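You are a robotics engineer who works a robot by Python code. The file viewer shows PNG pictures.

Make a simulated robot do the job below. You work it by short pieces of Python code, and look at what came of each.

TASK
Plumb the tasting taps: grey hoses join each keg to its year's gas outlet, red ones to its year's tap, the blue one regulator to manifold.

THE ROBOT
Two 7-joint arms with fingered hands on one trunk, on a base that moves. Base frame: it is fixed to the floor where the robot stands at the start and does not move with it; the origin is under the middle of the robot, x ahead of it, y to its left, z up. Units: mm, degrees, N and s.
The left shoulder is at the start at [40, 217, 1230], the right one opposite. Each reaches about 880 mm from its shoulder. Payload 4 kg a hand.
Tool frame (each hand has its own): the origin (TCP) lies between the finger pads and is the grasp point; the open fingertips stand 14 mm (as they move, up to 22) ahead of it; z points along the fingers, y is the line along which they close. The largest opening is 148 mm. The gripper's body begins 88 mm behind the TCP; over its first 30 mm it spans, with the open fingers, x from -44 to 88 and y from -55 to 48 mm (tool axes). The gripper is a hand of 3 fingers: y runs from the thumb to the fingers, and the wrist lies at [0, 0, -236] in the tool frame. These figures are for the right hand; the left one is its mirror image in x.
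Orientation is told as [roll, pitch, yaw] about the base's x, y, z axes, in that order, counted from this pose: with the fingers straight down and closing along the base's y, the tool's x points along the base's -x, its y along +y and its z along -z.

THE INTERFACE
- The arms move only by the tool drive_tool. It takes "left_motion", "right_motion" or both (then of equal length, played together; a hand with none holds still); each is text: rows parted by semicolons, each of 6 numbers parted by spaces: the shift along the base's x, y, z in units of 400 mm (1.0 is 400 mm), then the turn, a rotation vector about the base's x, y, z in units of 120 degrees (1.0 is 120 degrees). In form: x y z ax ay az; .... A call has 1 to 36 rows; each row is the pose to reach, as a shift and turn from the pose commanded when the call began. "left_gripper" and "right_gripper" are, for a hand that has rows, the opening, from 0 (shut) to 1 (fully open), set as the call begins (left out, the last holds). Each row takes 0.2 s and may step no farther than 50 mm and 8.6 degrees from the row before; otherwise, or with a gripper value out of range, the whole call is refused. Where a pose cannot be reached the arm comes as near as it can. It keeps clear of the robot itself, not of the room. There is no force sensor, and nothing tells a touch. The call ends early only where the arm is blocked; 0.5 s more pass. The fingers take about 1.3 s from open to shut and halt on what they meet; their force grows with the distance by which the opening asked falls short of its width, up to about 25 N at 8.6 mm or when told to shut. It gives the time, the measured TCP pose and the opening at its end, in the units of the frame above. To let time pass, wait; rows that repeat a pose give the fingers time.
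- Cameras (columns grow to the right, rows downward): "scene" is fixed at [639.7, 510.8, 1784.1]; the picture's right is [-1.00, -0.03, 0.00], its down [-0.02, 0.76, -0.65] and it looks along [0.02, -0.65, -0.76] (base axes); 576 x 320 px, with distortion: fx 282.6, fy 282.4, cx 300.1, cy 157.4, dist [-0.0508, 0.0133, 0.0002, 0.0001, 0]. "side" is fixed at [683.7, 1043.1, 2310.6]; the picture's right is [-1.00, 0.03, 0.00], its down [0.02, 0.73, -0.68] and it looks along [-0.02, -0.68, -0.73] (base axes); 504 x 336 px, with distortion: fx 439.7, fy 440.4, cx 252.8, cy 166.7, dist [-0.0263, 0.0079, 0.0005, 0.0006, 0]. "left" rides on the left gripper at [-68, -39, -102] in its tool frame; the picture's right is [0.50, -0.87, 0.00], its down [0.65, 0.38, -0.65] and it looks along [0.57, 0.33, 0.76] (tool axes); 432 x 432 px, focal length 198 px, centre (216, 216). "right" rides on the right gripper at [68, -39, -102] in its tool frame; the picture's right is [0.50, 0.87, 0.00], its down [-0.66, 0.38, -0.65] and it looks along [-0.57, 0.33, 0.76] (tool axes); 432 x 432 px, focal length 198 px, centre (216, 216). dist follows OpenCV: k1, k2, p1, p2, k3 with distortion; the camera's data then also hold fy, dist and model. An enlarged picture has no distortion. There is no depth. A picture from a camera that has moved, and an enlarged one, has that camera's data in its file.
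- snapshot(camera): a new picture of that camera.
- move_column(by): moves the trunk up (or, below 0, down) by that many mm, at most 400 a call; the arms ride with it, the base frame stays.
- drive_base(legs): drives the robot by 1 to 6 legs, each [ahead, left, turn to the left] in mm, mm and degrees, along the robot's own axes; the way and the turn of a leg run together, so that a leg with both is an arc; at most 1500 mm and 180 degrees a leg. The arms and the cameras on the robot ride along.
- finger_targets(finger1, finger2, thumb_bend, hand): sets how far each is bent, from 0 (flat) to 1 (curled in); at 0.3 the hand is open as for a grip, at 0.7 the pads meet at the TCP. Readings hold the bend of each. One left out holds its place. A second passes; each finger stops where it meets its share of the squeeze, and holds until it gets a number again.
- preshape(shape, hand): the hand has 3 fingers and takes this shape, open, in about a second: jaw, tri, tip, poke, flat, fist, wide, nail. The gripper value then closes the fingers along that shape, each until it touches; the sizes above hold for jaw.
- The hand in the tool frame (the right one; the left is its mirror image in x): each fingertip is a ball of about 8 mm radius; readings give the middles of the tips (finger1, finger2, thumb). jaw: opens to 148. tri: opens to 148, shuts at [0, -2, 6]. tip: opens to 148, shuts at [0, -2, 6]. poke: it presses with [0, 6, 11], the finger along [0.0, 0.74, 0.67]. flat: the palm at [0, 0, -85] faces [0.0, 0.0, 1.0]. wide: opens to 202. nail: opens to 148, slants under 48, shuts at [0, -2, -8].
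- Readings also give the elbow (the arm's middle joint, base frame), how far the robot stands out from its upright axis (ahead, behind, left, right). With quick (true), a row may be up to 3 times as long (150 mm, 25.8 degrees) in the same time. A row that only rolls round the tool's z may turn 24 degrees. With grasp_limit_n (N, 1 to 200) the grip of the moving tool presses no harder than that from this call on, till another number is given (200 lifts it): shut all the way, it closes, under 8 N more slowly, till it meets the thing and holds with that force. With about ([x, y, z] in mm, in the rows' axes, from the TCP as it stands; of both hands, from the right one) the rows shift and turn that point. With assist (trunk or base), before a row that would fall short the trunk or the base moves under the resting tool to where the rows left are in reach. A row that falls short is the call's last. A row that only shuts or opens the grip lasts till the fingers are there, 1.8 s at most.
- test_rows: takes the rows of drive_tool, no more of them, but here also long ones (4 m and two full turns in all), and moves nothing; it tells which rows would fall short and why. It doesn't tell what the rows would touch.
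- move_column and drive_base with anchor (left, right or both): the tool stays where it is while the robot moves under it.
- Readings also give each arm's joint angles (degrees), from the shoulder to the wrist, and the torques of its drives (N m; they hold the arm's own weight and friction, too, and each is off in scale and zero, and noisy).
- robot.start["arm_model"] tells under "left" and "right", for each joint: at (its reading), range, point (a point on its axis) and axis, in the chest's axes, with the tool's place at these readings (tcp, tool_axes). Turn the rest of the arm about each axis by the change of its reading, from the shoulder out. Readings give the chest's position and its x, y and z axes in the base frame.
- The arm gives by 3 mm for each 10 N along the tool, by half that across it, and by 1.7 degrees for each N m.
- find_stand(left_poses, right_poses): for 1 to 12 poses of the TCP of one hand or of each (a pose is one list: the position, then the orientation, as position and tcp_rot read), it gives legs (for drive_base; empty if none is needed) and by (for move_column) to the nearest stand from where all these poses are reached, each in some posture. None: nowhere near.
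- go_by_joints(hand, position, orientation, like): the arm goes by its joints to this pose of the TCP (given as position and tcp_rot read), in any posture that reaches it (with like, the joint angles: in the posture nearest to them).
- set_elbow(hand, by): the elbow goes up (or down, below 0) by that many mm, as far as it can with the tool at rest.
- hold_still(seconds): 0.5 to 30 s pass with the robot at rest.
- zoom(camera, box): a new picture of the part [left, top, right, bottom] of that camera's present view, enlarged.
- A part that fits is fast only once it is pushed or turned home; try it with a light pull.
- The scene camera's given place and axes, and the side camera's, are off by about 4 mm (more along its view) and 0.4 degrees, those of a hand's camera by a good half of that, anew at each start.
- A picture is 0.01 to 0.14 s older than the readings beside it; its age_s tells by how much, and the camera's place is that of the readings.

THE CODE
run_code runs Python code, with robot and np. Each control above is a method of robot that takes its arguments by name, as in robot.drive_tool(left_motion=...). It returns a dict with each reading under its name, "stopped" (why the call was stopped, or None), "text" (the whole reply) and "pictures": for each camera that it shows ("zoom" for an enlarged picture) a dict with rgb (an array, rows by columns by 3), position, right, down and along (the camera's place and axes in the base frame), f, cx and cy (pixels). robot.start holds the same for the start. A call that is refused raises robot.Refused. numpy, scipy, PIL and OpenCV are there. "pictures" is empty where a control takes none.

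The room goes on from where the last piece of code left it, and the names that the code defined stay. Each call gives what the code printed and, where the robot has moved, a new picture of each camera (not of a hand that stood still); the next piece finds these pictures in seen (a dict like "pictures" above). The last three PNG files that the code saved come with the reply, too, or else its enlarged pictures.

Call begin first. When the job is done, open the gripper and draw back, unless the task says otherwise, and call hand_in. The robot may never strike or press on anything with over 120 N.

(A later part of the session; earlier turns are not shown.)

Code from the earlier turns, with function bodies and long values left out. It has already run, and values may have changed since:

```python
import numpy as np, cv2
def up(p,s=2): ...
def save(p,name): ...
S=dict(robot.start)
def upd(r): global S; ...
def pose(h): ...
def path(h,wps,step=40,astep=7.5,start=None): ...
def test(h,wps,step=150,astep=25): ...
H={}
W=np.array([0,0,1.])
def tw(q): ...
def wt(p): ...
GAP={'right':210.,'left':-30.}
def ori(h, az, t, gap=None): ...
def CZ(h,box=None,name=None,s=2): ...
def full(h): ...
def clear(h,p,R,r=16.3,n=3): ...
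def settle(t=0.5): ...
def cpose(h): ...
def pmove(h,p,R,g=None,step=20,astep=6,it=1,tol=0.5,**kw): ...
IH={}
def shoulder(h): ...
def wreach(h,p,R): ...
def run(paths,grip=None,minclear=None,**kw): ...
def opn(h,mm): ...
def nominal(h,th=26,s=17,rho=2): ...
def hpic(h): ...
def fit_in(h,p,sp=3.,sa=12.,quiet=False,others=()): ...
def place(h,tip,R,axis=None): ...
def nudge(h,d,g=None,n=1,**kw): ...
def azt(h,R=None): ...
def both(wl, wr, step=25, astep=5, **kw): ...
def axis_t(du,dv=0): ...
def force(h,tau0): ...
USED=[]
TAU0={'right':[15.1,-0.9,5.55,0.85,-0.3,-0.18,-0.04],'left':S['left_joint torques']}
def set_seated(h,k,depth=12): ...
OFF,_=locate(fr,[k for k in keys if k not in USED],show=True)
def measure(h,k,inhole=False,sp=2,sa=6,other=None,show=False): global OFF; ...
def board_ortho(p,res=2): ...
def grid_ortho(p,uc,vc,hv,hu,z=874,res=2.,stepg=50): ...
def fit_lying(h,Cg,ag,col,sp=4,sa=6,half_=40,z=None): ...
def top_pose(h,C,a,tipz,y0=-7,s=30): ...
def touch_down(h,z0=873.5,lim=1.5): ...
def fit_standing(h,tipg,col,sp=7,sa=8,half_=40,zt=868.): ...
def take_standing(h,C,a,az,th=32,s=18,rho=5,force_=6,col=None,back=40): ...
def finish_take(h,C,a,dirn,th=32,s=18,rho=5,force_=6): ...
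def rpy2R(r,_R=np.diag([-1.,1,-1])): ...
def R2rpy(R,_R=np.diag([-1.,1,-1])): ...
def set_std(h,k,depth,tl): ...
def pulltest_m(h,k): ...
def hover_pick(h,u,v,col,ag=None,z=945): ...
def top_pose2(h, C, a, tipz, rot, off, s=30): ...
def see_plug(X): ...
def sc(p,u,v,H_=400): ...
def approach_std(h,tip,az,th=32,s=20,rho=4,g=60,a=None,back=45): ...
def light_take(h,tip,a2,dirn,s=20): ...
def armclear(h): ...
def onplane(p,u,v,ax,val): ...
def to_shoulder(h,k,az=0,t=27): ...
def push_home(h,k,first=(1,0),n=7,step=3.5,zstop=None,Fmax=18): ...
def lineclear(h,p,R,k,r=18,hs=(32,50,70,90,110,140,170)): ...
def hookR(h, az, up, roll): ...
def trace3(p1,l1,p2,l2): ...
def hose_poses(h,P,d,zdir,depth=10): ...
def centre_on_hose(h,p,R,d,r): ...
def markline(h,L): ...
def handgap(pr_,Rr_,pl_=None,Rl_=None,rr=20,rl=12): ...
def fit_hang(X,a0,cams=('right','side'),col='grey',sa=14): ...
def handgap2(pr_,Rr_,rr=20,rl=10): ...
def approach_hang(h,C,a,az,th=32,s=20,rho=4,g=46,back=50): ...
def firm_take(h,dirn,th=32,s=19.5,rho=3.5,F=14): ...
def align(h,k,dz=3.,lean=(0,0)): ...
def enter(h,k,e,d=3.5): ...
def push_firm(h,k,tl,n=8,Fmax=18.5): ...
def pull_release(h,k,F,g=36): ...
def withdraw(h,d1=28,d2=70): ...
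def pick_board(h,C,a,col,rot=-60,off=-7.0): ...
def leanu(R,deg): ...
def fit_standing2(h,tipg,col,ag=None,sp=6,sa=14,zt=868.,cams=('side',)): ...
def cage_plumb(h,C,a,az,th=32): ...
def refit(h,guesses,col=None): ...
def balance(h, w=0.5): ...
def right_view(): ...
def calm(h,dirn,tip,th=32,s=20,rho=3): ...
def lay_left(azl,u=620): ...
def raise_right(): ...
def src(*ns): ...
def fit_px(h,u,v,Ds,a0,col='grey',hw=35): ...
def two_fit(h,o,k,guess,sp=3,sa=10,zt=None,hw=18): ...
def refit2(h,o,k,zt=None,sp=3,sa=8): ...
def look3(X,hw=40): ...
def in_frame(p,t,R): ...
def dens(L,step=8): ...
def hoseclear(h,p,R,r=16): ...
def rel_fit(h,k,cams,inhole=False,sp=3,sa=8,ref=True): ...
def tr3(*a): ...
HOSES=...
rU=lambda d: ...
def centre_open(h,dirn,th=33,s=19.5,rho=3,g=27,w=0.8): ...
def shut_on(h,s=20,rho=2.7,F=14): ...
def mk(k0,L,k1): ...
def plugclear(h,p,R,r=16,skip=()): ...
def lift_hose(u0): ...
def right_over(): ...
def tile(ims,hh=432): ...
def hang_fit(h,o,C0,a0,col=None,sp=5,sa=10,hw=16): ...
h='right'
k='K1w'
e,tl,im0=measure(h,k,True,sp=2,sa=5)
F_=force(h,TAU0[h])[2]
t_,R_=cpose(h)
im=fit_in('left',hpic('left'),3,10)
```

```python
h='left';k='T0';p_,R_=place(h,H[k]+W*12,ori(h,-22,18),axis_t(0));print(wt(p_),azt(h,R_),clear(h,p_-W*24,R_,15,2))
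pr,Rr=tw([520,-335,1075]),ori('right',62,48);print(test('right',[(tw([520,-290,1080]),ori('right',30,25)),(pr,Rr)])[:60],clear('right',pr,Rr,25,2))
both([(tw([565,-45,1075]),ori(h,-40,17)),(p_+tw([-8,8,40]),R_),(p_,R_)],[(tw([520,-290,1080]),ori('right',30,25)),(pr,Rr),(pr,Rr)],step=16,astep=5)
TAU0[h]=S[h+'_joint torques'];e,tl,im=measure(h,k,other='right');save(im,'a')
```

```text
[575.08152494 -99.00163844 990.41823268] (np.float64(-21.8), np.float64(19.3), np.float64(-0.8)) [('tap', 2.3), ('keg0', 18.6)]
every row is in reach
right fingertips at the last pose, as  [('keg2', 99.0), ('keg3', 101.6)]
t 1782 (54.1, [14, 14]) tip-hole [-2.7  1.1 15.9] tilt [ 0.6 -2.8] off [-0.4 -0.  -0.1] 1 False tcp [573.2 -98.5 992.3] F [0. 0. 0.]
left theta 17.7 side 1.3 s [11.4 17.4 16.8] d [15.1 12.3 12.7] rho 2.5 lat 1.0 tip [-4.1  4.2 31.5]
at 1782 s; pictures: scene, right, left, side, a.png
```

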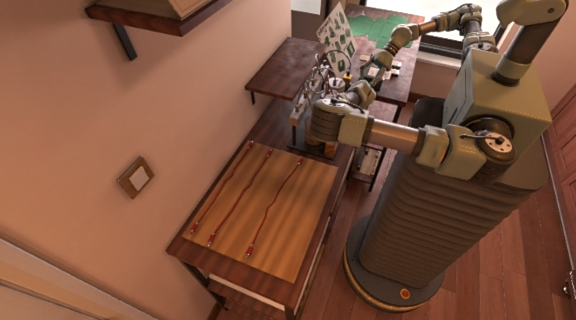

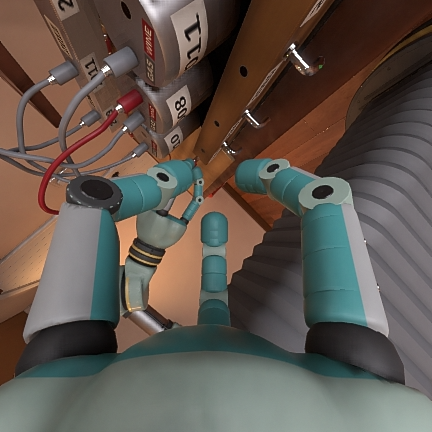

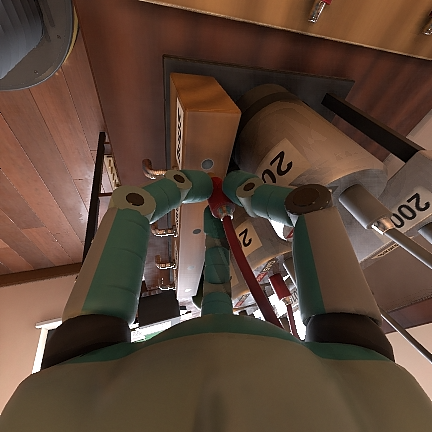

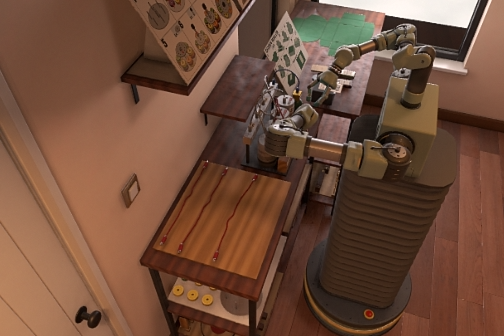

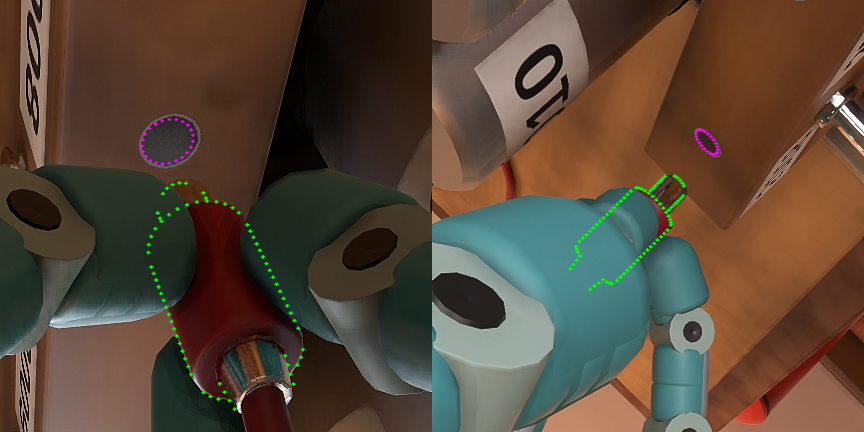

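```python
opn('right',75)
t_,R_=cpose(h);p_,R_=place(h,H[k]+OFF+W*3,R_,axis_t(0,0));pmove(h,p_,R_,step=6,astep=3,it=0)
e,tl,im=measure(h,k,sa=6,other='right');save(im,'a')
```

```text
t 1784 (46.1, [16, 19]) tip-hole [ 0.4 -1.7  2.8] tilt [1.7 0.2] off [ 0.1  0.2 -0.3] 1 False tcp [ 576.2 -103.6  978.7] F [0.2 0.1 0.6]
left theta 16.1 side 0.7 s [10.7 15.6 15.8] d [13.5 13.1 12.5] rho 1.9 lat 0.5 tip [-4.1  3.3 30.8]
at 1784 s; pictures: scene, right, left, side, a.png
```

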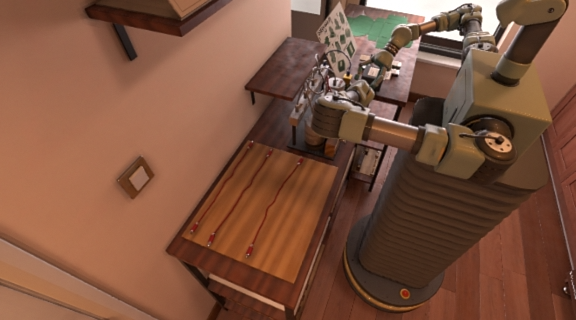

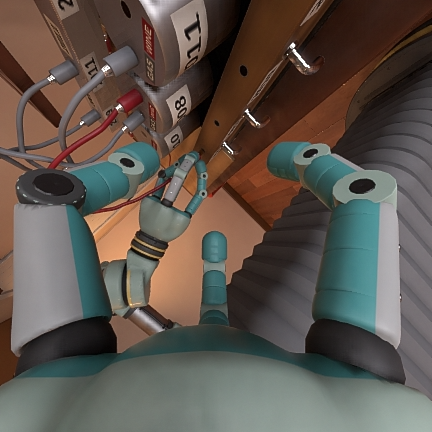

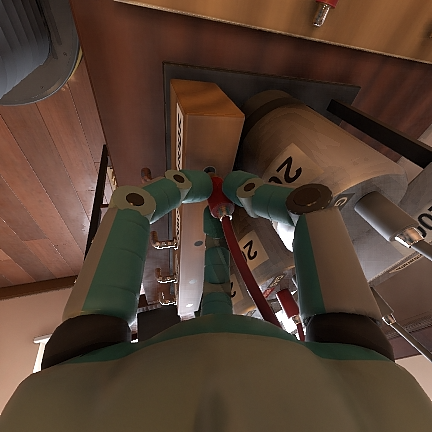

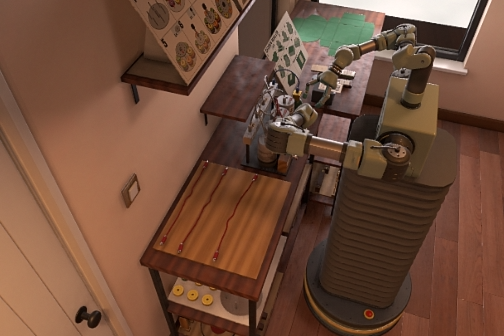

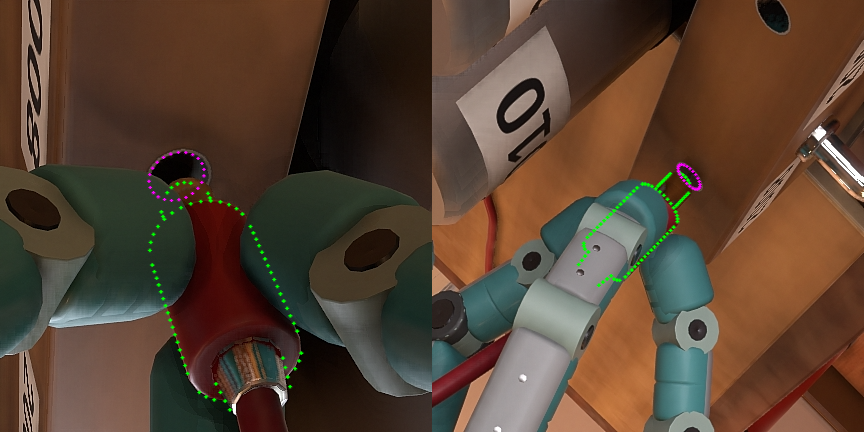

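```python
e,tl,im1=enter(h,k,e*np.array([1,0.85,1]),d=4);save(im1,'a')
if e[2]<-2.3 and force(h,TAU0[h])[2]<6:
    e,F_,im=push_firm(h,k,tl,n=6);save(im,'b')
```

```text
t 1786 (29.8, [15]) tip-hole [ 0.1 -0.1 -2.7] tilt [ 1.6 -1.6] off [-1.   0.1 -0.6] 1 False tcp [ 575.9 -101.1  972.6] F [ 0.1 -1.8  2.3]
left theta 15.5 side 2.3 s [11.5 16.3 15.6] d [13.9 12.9 12.4] rho 2.1 lat 0.5 tip [-3.3  3.7 30.4]
gap 14.2 [[-10.8, 4.7, 4.1], [13.4, 6.1, 4.2], [-0.2, -13.0, 5.3]]
t 1789 (25.9, [20]) tip-hole [ 0.4 -0.2 -6.2] tilt [ 3.7 -1.1] off [0. 0. 0.] 0 False tcp [ 575.6 -101.4  968.2] F [0.1 0.3 7.4]
left theta 13.9 side 1.2 s [11.4 15.5 14.4] d [13.8 12.9 12.7] rho 1.8 lat 0.7 tip [-2.9  3.1 29.7]
t 1790 (26.2, [15]) tip-hole [ 0.2 -0.1 -7. ] tilt [ 2.5 -0. ] off [ 0.6  0.3 -0.2] 1 False tcp [ 576.4 -102.6  966.1] F [ 0.4  1.  11.4]
left theta 15.5 side 0.6 s [ 9.6 14.4 13. ] d [13.1 13.7 12.3] rho 1.1 lat 0.0 tip [-4.2  2.7 28. ]
t 1790 (25.9, [15]) tip-hole [  0.4  -0.6 -11.3] tilt [ 1.7 -2.7] off [ 1.  -0.3  1. ] 1 False tcp [ 576.9 -102.2  961.9] F [ 0.7  1.1 11.9]
left theta 15.2 side 3.3 s [10.  13.9 14.7] d [11.2 14.2 12.2] rho 0.9 lat -0.2 tip [-3.8  3.5 28. ]
t 1791 (25.8, [12]) tip-hole [ -0.1   0.4 -11.6] tilt [-0.6  2.1] off [ 0.5  0.4 -0.4] 1 False tcp [ 576.9 -103.   960.9] F [-0.3  0.6 17. ]
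left theta 19.4 side -0.3 s [ 8.5 14.5 12.4] d [11.6 13.6 12.4] rho 1.4 lat -0.2 tip [-5.3  2.7 27.1]
at 1791 s; pictures: scene, left, side, a.png, b.png
```

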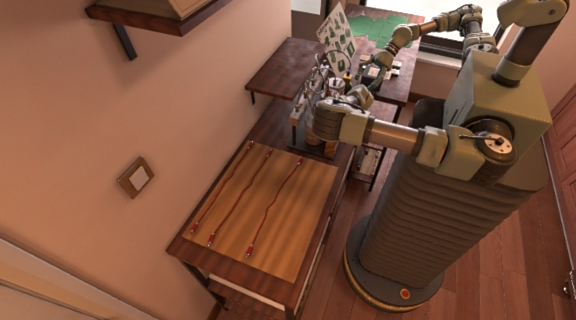

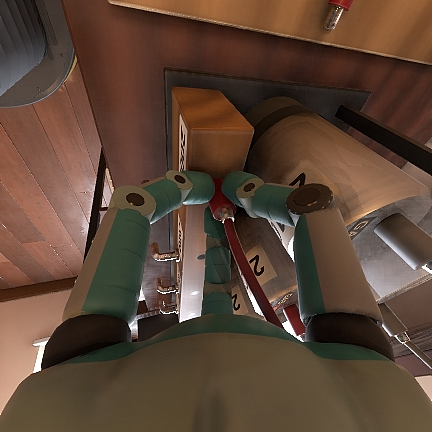

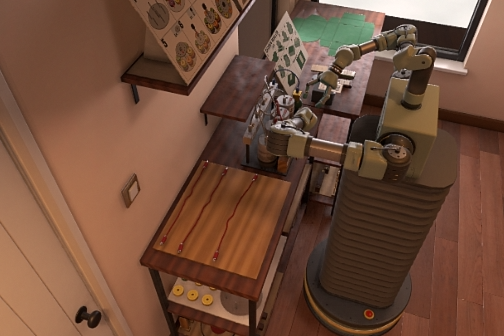

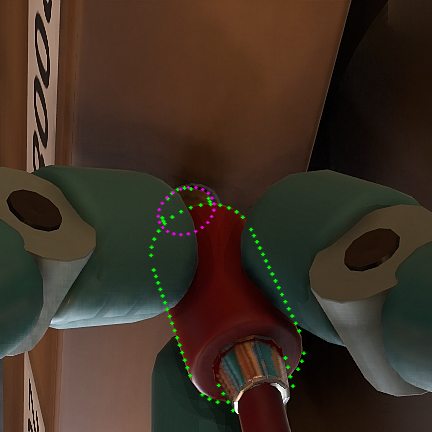

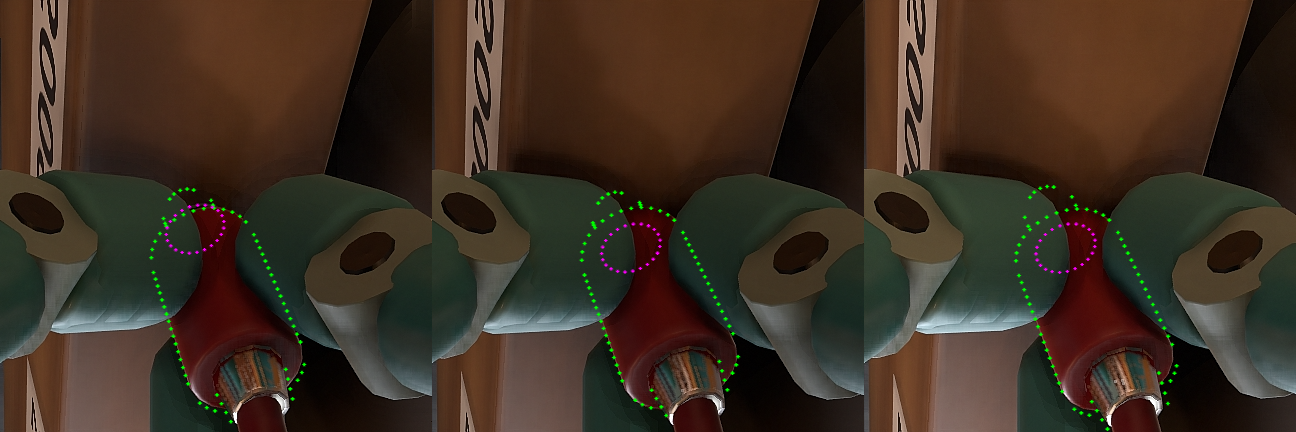

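```python
def pull_release(h,k,F,g=30):
    nudge(h,[0,0,F*0.55],n=2);z0=cpose(h)[0][2];print('unloaded',force(h,TAU0[h]))
    for i in range(3):
        nudge(h,[0,0,2.5]);Fz=force(h,TAU0[h])[2];print('pull',round(cpose(h)[0][2]-z0,1),Fz)
        if Fz<-6:break
    nudge(h,[0,0,min(0,Fz*0.35)]);opn(h,g);settle(0.5);nudge(h,[0,0,3]);set_seated(h,k)
    return measure(h,k,True,sp=2,sa=5)
e,tl,im=pull_release(h,k,F_,g=32);USED.append(k);save(im,'a')
t_,R_=cpose(h);wps=[(t_+tw([-20,8,12]),None),(t_+tw([-55,30,40]),ori(h,-30,18)),(t_+tw([-60,110,90]),ori(h,-50,15))]
run({h:path(h,wps,14,5)});settle(0.5);save(up(CZ('right',[0,30,260,290],None,s=1)),'b');save(up(CZ('scene',[285,55,375,155],None,s=1)),'c')
```

```text
unloaded [ 1.9 -2.3 -2.5]
pull 0.2 -5.7
pull -0.1 -9.7
t 1796 (40.7, [39]) tip-hole [  0.6   0.3 -12. ] tilt [-0.5  0.5] off [0. 0. 0.] 0 False tcp [ 576.9 -100.2  967.5] F [ 1.1 -1.1 -0.5]
left theta 18.2 side 1.2 s [ 8.1 20.  22.2] d [26.4 21.  23.5] rho 3.0 lat 1.7 tip [-4.3  5.1 34.2]
at 1800 s; pictures: scene, left, side, a.png, b.png, c.png
```

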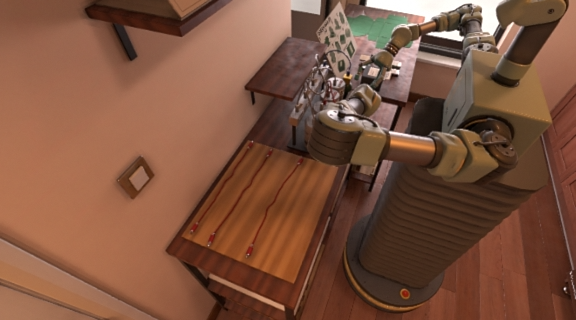

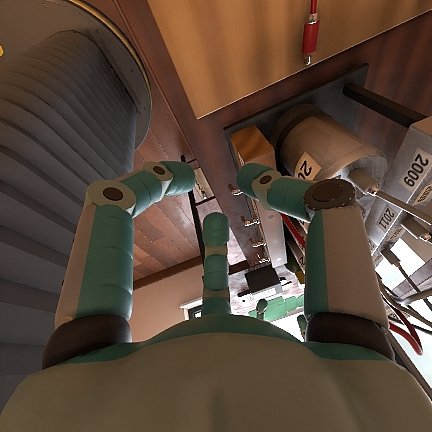

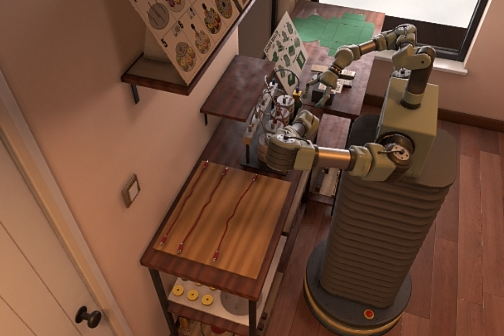

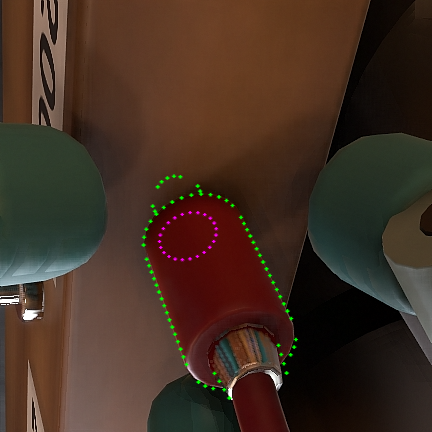

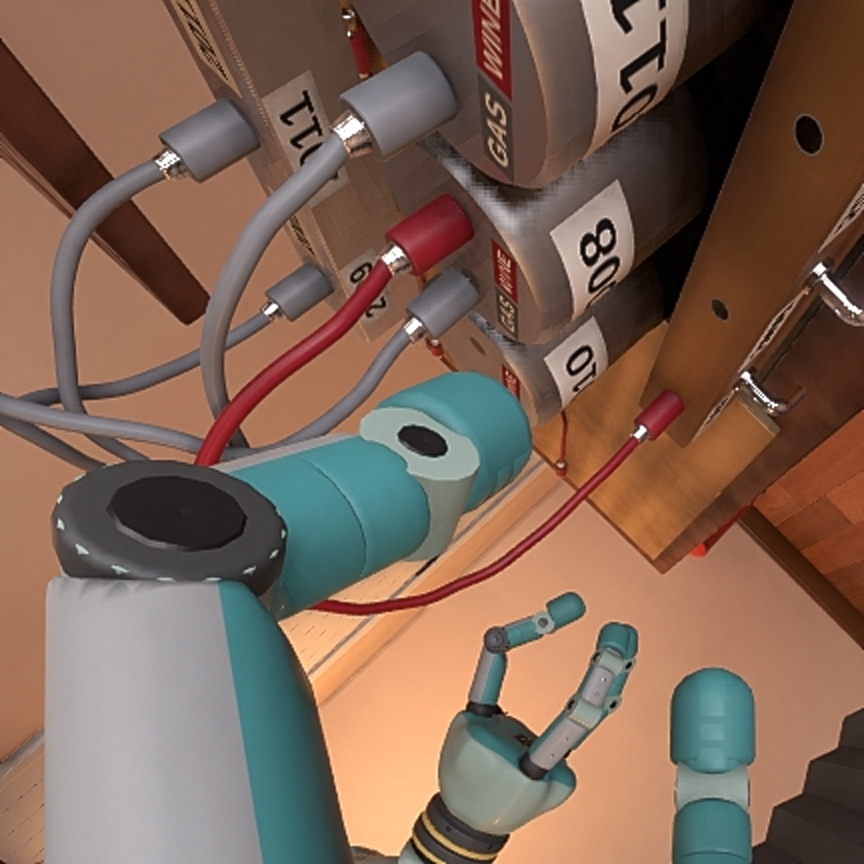

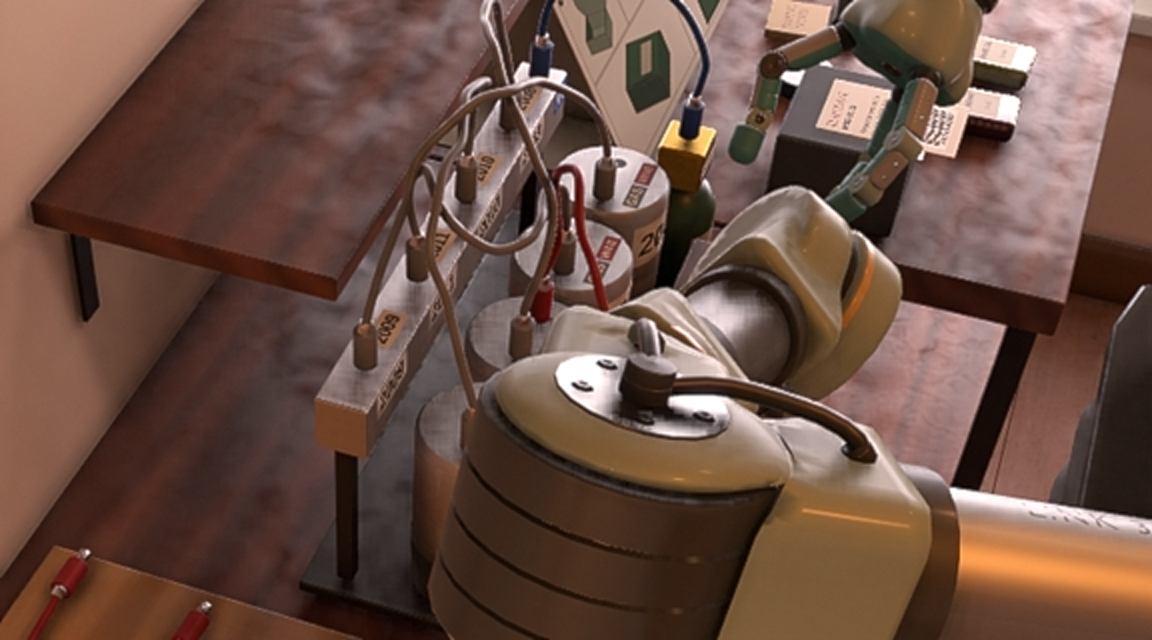

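```python
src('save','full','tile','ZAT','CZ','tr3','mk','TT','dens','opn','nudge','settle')
a_=full('scene')['rgb'];b_=full('side')['rgb']
print(a_.shape,b_.shape)
save(cv2.resize(a_,None,fx=2,fy=2,interpolation=cv2.INTER_CUBIC) if a_.shape[1]<700 else a_,'a');save(cv2.resize(b_,None,fx=2,fy=2,interpolation=cv2.INTER_CUBIC) if b_.shape[1]<700 else b_,'b')
```

```text
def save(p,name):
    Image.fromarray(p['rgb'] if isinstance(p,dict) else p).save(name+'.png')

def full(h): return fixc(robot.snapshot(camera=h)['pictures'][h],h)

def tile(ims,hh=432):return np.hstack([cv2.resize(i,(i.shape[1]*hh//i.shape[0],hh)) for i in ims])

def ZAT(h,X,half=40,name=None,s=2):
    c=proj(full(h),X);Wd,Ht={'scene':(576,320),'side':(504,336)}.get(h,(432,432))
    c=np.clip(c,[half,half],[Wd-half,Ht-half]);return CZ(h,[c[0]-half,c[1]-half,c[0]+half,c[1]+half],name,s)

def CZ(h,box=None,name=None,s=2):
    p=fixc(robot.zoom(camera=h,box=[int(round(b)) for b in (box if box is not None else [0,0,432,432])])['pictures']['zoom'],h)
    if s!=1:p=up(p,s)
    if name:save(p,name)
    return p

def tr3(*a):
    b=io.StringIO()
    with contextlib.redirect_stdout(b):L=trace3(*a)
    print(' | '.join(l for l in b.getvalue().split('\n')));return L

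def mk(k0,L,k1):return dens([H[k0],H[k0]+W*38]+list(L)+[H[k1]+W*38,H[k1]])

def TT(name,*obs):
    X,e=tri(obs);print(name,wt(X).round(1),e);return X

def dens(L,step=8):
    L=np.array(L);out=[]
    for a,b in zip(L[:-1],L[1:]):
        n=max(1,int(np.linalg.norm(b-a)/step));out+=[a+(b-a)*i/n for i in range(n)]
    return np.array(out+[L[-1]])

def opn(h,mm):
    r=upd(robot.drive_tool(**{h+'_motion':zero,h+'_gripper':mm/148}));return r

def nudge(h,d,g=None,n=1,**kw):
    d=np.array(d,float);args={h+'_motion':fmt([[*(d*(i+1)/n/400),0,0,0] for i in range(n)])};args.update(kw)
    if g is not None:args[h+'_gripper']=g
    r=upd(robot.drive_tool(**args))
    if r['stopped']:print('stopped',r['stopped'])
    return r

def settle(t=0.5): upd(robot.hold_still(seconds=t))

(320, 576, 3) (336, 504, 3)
at 1800 s; pictures: a.png, b.png
```

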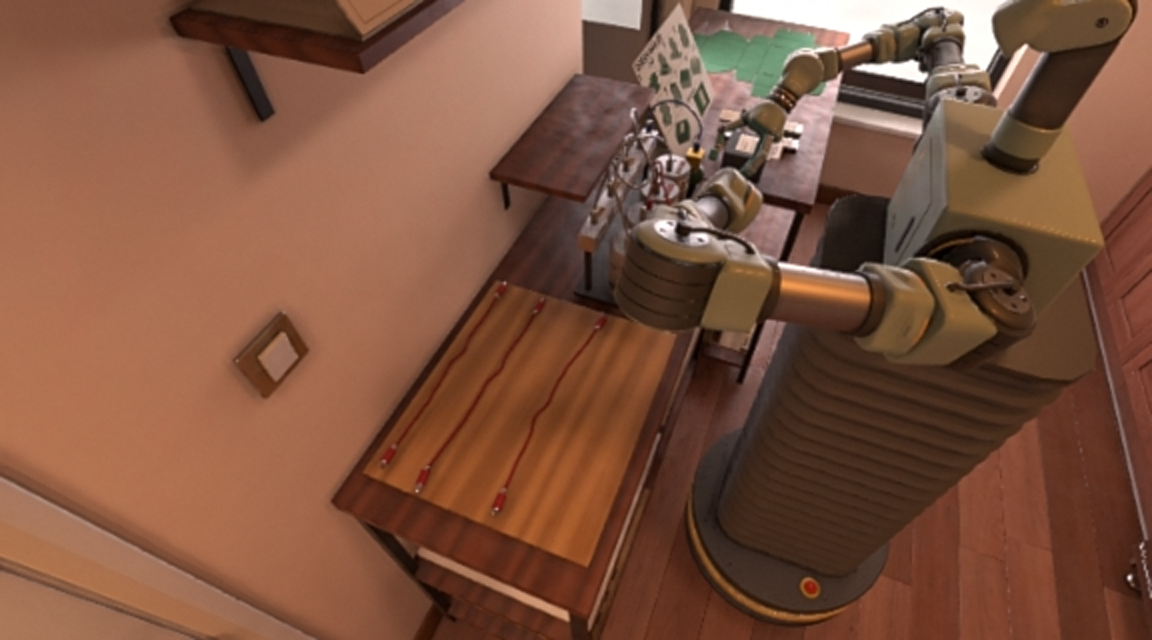

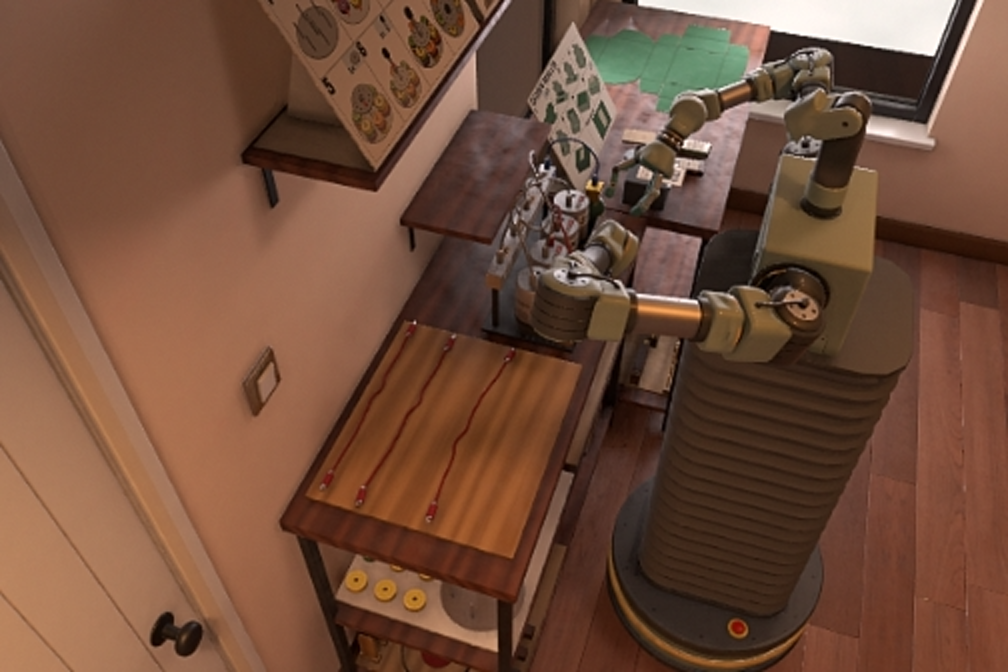

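```python
print(wt(pose('left')[0]).round(),wt(pose('right')[0]).round(),wt(shoulder('left')).round(),wt(shoulder('right')).round())
pL0=up(full('left'),2)
both([(tw([520,120,1100]),ori('left',-60,10)),(tw([560,300,1130]),ori('left',-60,0))],[(tw([530,-355,1140]),ori('right',58,50)),(tw([546,-370,1201]),ori('right',55,50))],grip={'right':110/148});settle(0.5)
pA=CZ('right',[40,0,400,360],'a',s=2)
save(pL0,'b');print(pA['rgb'].shape)
```

```text
[ 518.    8. 1057.] [ 520. -335. 1075.] [ 166.  169. 1301.] [ 169. -265. 1301.]
(864, 864, 3)
at 1804 s; pictures: scene, right, left, side, a.png, b.png
```

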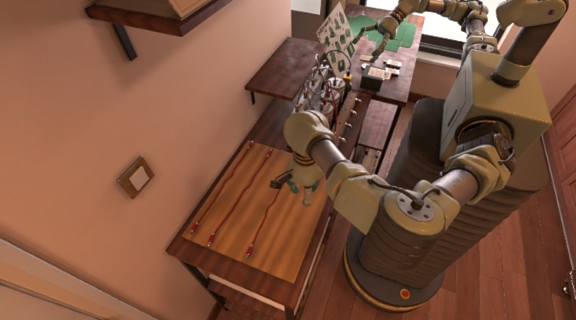

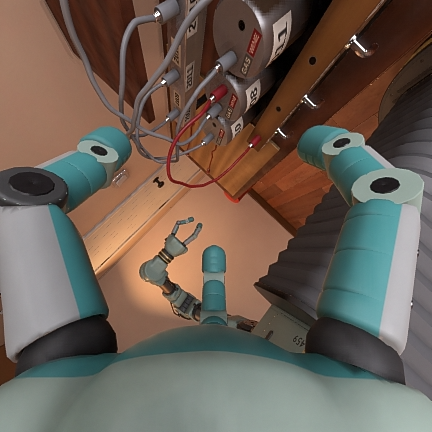

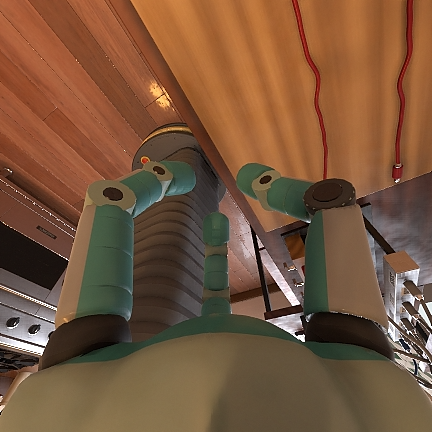

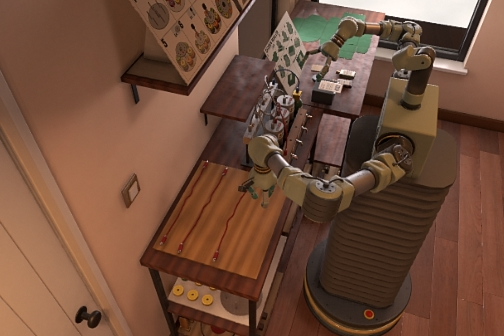

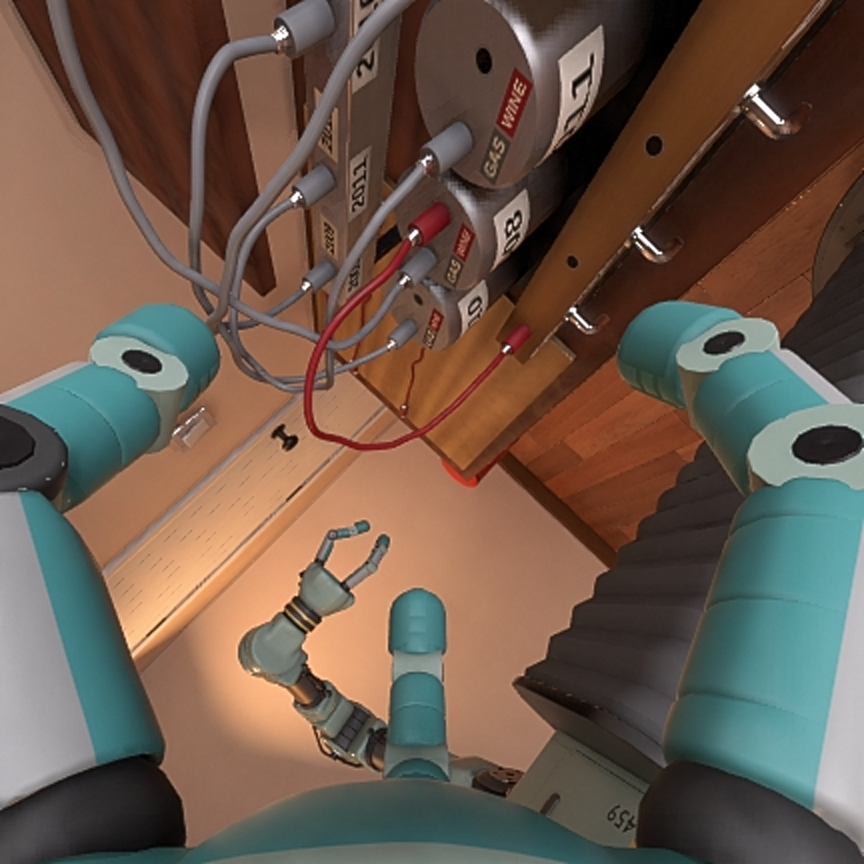

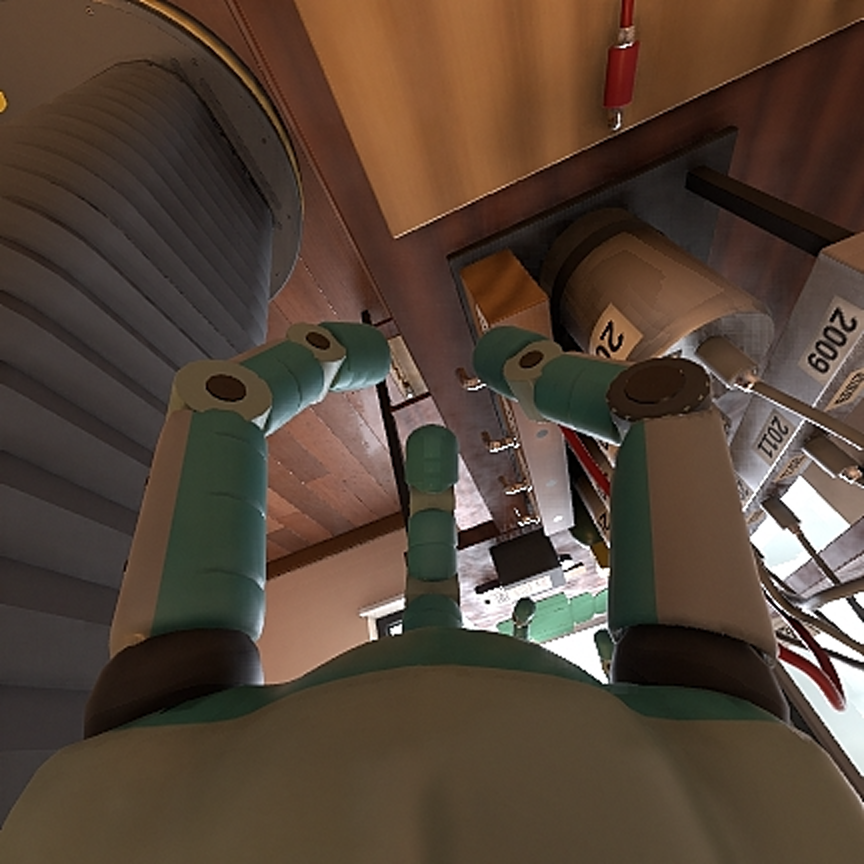

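```python
pA=CZ('right',[50,0,290,240],'a',s=2)
pp=path('right',[(tw([560,-330,1280]),ori('right',35,32)),(tw([590,-260,1290]),ori('right',15,14))],30,7)
print(min(min(hoseclear('right',p,R,55).values()) for p,R in pp))
run({'right':pp});settle(0.5)
pB=CZ('right',[60,0,380,320],'b',s=2)
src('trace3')
```

```text
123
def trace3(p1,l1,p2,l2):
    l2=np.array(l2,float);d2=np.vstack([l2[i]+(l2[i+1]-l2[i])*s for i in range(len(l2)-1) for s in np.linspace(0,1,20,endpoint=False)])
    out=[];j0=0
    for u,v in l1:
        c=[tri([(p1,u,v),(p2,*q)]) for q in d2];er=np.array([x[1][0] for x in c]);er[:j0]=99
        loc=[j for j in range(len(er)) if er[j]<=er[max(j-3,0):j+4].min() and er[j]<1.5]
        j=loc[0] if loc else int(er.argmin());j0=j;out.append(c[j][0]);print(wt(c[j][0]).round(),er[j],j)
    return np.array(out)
at 1806 s; pictures: scene, right, side, a.png, b.png
```

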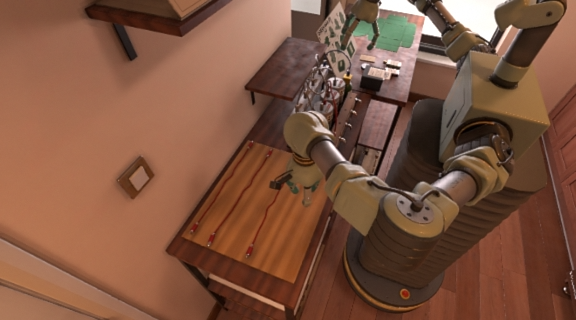

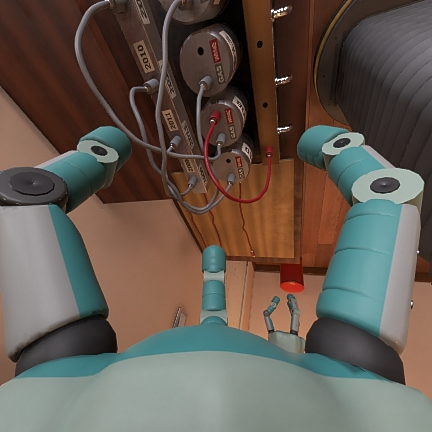

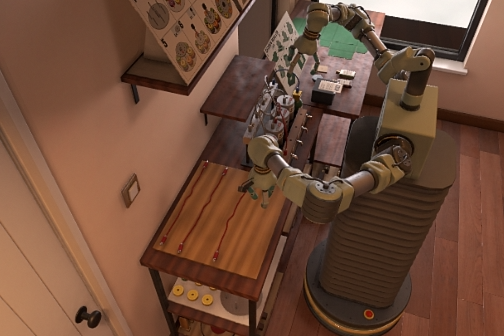

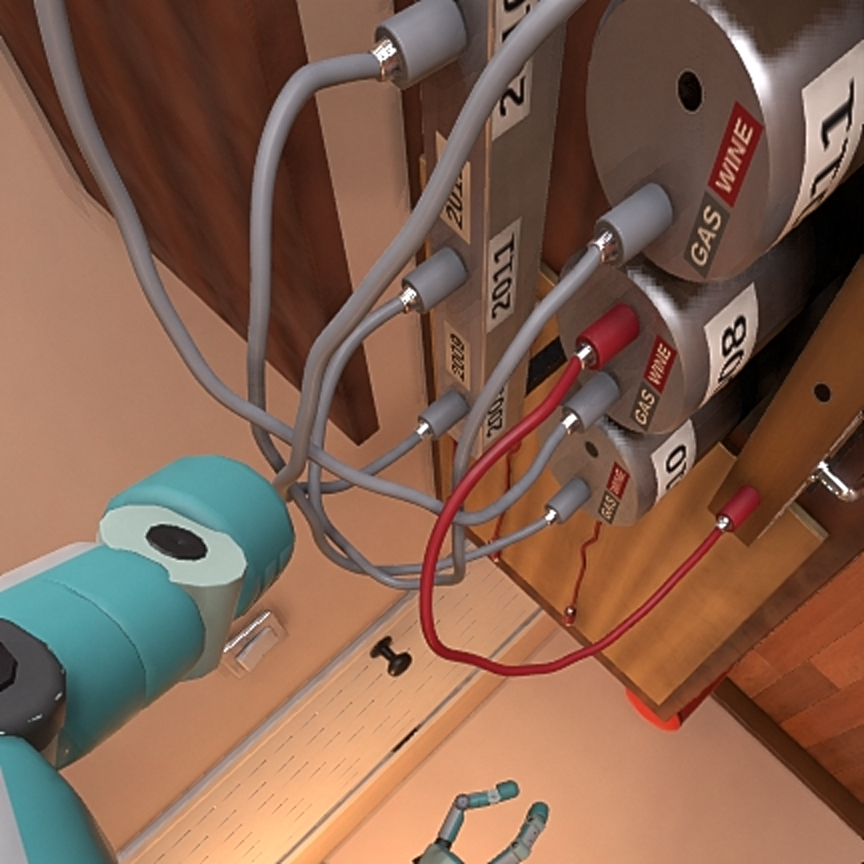

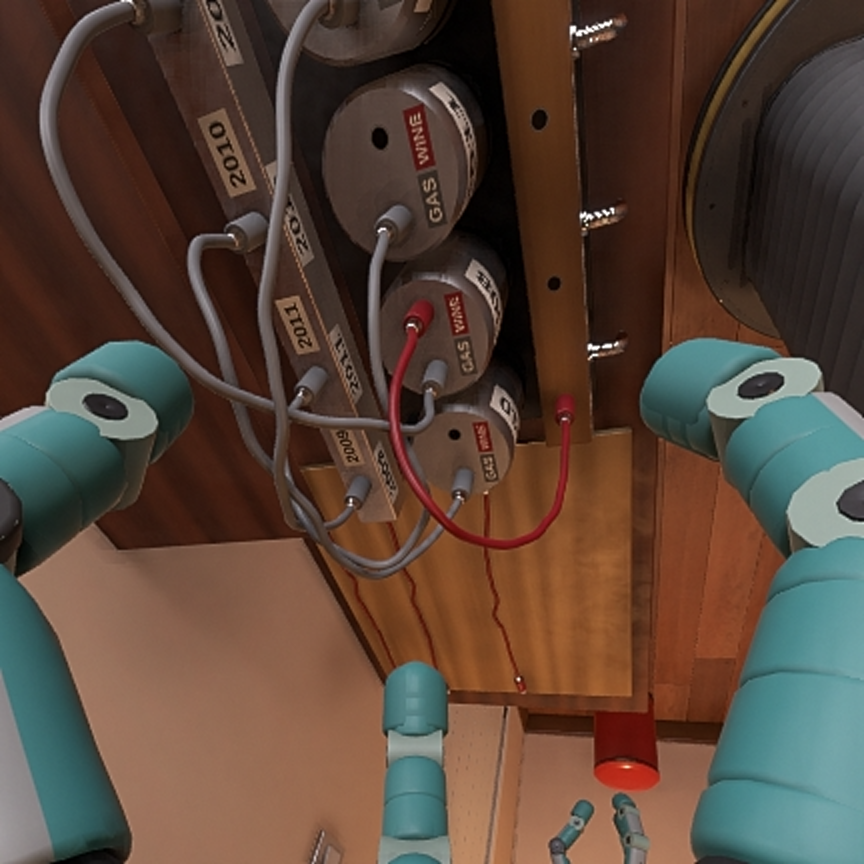

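```python
LA={'RB':[(560,400),(520,432),(475,470),(440,520),(426,580),(428,630),(450,657),(510,672),(570,662),(630,625),(680,570)],
'G1':[(560,10),(500,70),(460,150),(420,230),(370,290),(320,350),(305,420),(292,483),(340,487),(390,460)],
'G4':[(45,5),(70,100),(115,200),(150,285),(200,370),(250,415),(330,460),(400,492),(460,518),(500,508),(540,465)],
'G3':[(320,75),(280,120),(262,220),(258,330),(258,430),(290,490),(320,540),(380,570),(440,568),(500,545)],
'G2':[(350,345),(322,400),(315,470),(320,520),(350,560),(400,585),(455,580),(460,520),(462,450),(490,380),(540,315)]}
LBb={'RB':[(413,325),(408,355),(395,385),(394,420),(405,470),(432,510),(465,538),(500,546),(535,535),(557,505),(564,460),(565,420)],
'G1':[(322,5),(297,40),(285,100),(284,170),(272,260),(265,320),(275,380),(282,430),(282,490),(298,525),(330,525),(352,505)],
'G4':[(130,12),(80,35),(48,100),(60,180),(100,260),(150,330),(200,378),(260,403),(330,420),(400,430),(428,415),(430,392)],
'G3':[(230,237),(200,245),(200,280),(222,330),(235,390),(248,445),(290,490),(320,535),(355,567),(390,570),(430,535),(458,498)],
'G2':[(303,398),(288,420),(285,470),(305,520),(340,560),(385,568),(420,530),(418,490),(390,440),(377,380),(375,290),(383,236)]}
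TRC={}
for k_ in LA:
    print(k_);TRC[k_]=tr3(pA,LA[k_],pB,LBb[k_])
for k_,L_ in HOSES.items():print(k_,wt(L_[::7]).round().astype(int).tolist() if L_.ndim==2 and False else [wt(x).round().astype(int).tolist() for x in L_[::6]])
```

```text
RB
[ 650. -232. 1072.] 0.6 0 | [ 656. -217. 1087.] 0.0 25 | [ 657. -216. 1112.] 0.6 41 | [ 645. -229. 1143.] 1.2 42 | [ 648. -187. 1153.] 0.1 81 | [ 636. -171. 1166.] 0.1 99 | [ 625. -150. 1163.] 0.1 117 | [ 605. -121. 1140.] 0.2 145 | [ 586. -110. 1110.] 0.1 169 | [ 575. -126. 1075.] 0.0 196 | [ 582.  -78. 1003.] 0.0 197 | 
G1
[ 666. -356. 1076.] 0.1 20 | [ 680. -335. 1080.] 0.0 44 | [ 677. -326. 1098.] 0.0 53 | [ 673. -318. 1119.] 0.0 61 | [ 684. -296. 1130.] 0.1 77 | [ 696. -272. 1144.] 0.6 100 | [ 692. -255. 1160.] 0.0 116 | [ 692. -232. 1174.] 0.6 139 | [ 727. -142. 1136.] 0.3 193 | [ 732. -121. 1099.] 0.2 210 | 
G4
[ 719. -361. 1170.] 0.1 37 | [ 741. -327. 1166.] 0.1 70 | [ 740. -304. 1168.] 0.2 87 | [ 733. -284. 1172.] 0.1 101 | [ 721. -264. 1175.] 0.1 119 | [ 708. -250. 1171.] 0.0 133 | [ 690. -230. 1156.] 0.2 152 | [ 673. -212. 1141.] 0.2 167 | [ 654. -197. 1125.] 0.0 182 | [ 647. -192. 1107.] 0.2 197 | [ 650. -190. 1077.] 0.0 216 | 
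G3
[ 743. -299. 1091.] 0.1 17 | [ 748. -288. 1104.] 1.4 39 | [ 725. -291. 1135.] 0.1 41 | [ 712. -273. 1155.] 0.0 61 | [ 723. -219. 1164.] 0.1 101 | [ 712. -194. 1167.] 0.1 119 | [ 707. -156. 1166.] 0.1 142 | [ 696. -110. 1145.] 0.3 171 | [ 679.  -99. 1118.] 0.4 191 | [ 666.  -95. 1081.] 0.1 208 | 
G2
[ 773. -153. 1081.] 0.1 40 | [ 743. -178. 1122.] 0.9 40 | [ 726. -169. 1146.] 0.0 53 | [ 715. -153. 1158.] 0.0 67 | [ 703. -127. 1157.] 0.0 85 | [ 679. -118. 1146.] 0.0 105 | [ 662. -123. 1125.] 2.4 120 | [ 665. -167. 1114.] 0.1 150 | [ 666. -219. 1111.] 0.0 179 | [ 655. -263. 1105.] 1.8 200 | [ 669. -252. 1064.] 0.2 200 | 
G1 [[741, -291, 1035], [744, -301, 1092], [721, -300, 1137], [714, -250, 1160], [703, -201, 1162], [700, -151, 1155], [688, -111, 1130], [668, -96, 1088], [661, -83, 1038]]
G2 [[661, -177, 1010], [657, -178, 1066], [636, -169, 1122], [639, -216, 1156], [668, -263, 1152], [700, -302, 1137], [725, -348, 1122], [737, -376, 1085], [741, -385, 1035]]
G3 [[661, -271, 1010], [651, -272, 1065], [630, -257, 1113], [620, -210, 1127], [644, -169, 1118], [687, -153, 1139], [735, -175, 1140], [741, -195, 1091], [741, -197, 1035]]
B [[741, -453, 1035], [741, -455, 1085], [704, -460, 1122], [653, -464, 1122], [624, -468, 1078], [624, -468, 1028]]
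G4 [[661, -365, 1010], [665, -361, 1065], [667, -340, 1110], [677, -298, 1149], [693, -245, 1157], [706, -194, 1164], [718, -147, 1142], [728, -123, 1099], [741, -103, 1054]]
at 1806 s; pictures: none, as the robot has not moved
```

```python
bl_=HOSES['B'];HOSES.clear();HOSES['B']=bl_
f_=lambda L:[tw(x) for x in L]
HOSES['RB']=mk('K1w',f_([(659,-217,1065),(656,-217,1087),(657,-213,1112),(654,-200,1138),(648,-187,1153),(636,-171,1166),(625,-150,1163),(605,-121,1140),(586,-110,1110),(580,-105,1060),(580,-103,1003)]),'T0')
HOSES['K3M0']=mk('K3g',f_([(666,-356,1076),(674,-332,1095),(675,-318,1119),(684,-296,1130),(694,-272,1146),(692,-255,1160),(692,-232,1174),(710,-185,1165),(727,-142,1136),(732,-121,1099)]),'M0')
HOSES['M3K1']=mk('M3',f_([(738,-385,1110),(728,-370,1150),(738,-327,1167),(740,-304,1168),(733,-284,1172),(721,-264,1175),(708,-250,1171),(690,-230,1156),(673,-212,1141),(654,-197,1125),(647,-192,1107),(652,-186,1077)]),'K1g')
HOSES['M2K0']=mk('M2',f_([(743,-299,1091),(725,-291,1135),(714,-273,1155),(720,-219,1164),(712,-194,1167),(707,-156,1166),(696,-110,1145),(679,-99,1118),(666,-95,1081)]),'K0g')
HOSES['M1K2']=mk('M1',f_([(742,-190,1095),(738,-178,1125),(726,-169,1146),(715,-153,1158),(703,-127,1157),(679,-118,1146),(662,-130,1125),(665,-167,1114),(666,-219,1111),(662,-255,1095),(662,-268,1064)]),'K2g')
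print(IH, GAP)
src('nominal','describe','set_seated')
for h_,k_ in [('left','K2w'),('right','K2w'),('left','K0w'),('right','K3w'),('left','K3w'),('right','T3'),('right','T2'),('left','T1'),('left','T2'),('right','T1')]:
    sv_=IH[h_];IH[h_]=nominal(h_,28,19.5,3);out=[]
    for az_ in (-60,-45,-30,-15,0,15,30,45,60):
        p_,R_=place(h_,H[k_]-W*12,ori(h_,az_,30),axis_t(0))
        hc=hoseclear(h_,p_,R_);km=min(hc,key=hc.get)
        out.append('%d:%s/%.0f/%s%d/%.0f'%(az_,clear(h_,p_,R_,n=1)[0][1],plugclear(h_,p_,R_)[1],km,hc[km],wreach(h_,p_,R_)))
    IH[h_]=sv_;print(h_,k_,' '.join(out))
```

```text
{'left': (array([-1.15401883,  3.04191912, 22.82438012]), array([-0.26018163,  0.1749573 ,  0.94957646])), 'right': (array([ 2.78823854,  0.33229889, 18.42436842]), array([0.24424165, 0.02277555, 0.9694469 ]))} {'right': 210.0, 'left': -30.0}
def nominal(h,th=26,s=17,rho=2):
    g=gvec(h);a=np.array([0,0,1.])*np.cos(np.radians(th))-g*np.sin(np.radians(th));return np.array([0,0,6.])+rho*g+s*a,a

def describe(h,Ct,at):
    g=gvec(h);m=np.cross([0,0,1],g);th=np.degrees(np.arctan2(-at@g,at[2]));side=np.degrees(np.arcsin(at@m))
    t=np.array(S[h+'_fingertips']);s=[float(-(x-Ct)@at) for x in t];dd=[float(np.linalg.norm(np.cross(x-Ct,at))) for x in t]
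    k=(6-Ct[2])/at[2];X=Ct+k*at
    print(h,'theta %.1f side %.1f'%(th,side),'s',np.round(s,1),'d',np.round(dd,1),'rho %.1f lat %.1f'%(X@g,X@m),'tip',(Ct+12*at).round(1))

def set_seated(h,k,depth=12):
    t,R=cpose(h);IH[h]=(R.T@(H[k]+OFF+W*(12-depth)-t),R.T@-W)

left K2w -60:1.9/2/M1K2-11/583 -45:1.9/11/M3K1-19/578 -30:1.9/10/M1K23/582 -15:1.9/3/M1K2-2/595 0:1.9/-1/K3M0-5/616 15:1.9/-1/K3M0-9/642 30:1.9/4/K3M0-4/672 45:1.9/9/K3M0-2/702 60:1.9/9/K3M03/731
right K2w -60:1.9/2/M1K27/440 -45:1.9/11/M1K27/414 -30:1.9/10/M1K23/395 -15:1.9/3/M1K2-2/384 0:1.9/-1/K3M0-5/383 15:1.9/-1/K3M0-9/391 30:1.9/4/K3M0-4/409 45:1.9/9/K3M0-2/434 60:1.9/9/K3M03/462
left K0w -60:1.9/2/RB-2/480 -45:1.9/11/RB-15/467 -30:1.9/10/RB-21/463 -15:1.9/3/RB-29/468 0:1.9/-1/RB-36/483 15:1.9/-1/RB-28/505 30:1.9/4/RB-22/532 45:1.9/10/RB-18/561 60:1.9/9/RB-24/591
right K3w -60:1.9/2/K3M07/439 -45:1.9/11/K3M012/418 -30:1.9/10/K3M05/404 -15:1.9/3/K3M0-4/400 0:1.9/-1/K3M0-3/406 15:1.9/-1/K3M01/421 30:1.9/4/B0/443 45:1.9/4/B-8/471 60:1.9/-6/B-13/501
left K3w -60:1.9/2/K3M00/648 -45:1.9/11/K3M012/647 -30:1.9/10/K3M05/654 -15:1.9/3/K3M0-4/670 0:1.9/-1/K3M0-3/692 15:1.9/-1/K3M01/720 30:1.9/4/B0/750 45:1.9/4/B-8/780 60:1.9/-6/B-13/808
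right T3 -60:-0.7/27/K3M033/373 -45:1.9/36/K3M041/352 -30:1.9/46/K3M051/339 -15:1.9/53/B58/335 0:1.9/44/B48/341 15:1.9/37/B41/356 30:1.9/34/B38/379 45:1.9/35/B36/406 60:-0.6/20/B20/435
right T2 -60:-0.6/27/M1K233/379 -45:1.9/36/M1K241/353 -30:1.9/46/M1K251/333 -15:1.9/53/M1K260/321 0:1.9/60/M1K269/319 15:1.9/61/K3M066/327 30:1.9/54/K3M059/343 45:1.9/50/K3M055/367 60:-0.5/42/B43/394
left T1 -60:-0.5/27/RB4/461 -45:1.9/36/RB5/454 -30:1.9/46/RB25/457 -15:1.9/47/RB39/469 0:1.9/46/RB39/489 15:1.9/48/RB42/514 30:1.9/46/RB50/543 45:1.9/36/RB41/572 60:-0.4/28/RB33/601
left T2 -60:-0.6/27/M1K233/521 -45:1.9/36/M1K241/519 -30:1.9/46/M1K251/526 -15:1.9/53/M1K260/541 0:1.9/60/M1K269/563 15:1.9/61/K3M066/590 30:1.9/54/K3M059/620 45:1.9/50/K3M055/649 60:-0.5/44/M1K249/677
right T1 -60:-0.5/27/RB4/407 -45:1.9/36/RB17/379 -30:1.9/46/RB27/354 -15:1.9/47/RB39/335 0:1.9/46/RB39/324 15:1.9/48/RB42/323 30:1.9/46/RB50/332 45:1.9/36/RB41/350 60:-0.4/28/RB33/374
at 1806 s; pictures: none, as the robot has not moved
```

```python
run({'right':path('right',[(tw([500,-270,1270]),ori('right',50,14))],30,7)},grip={'right':48/148})
r_=upd(robot.drive_base(legs=[[60,0,0]]));print(r_['stopped'])
print(wt(pose('left')[0]).round(),wt(pose('right')[0]).round(),wt(shoulder('left')).round(),wt(shoulder('right')).round())
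run({'left':path('left',[(tw([620,380,1130]),None)],30,7)})
upd(robot.preshape(shape='nail',hand='left'))
C_,a_,im=hover_pick('left',693,443,'red');save(im,'a')
```

```text
None
[ 616.  302. 1132.] [ 554. -273. 1270.] [ 224.  172. 1296.] [ 226. -262. 1296.]
lying [696.3 441.5 875.1] [-0.076  0.997  0.005] (47.3, [62])
at 1816 s; pictures: scene, right, left, side, a.png
```

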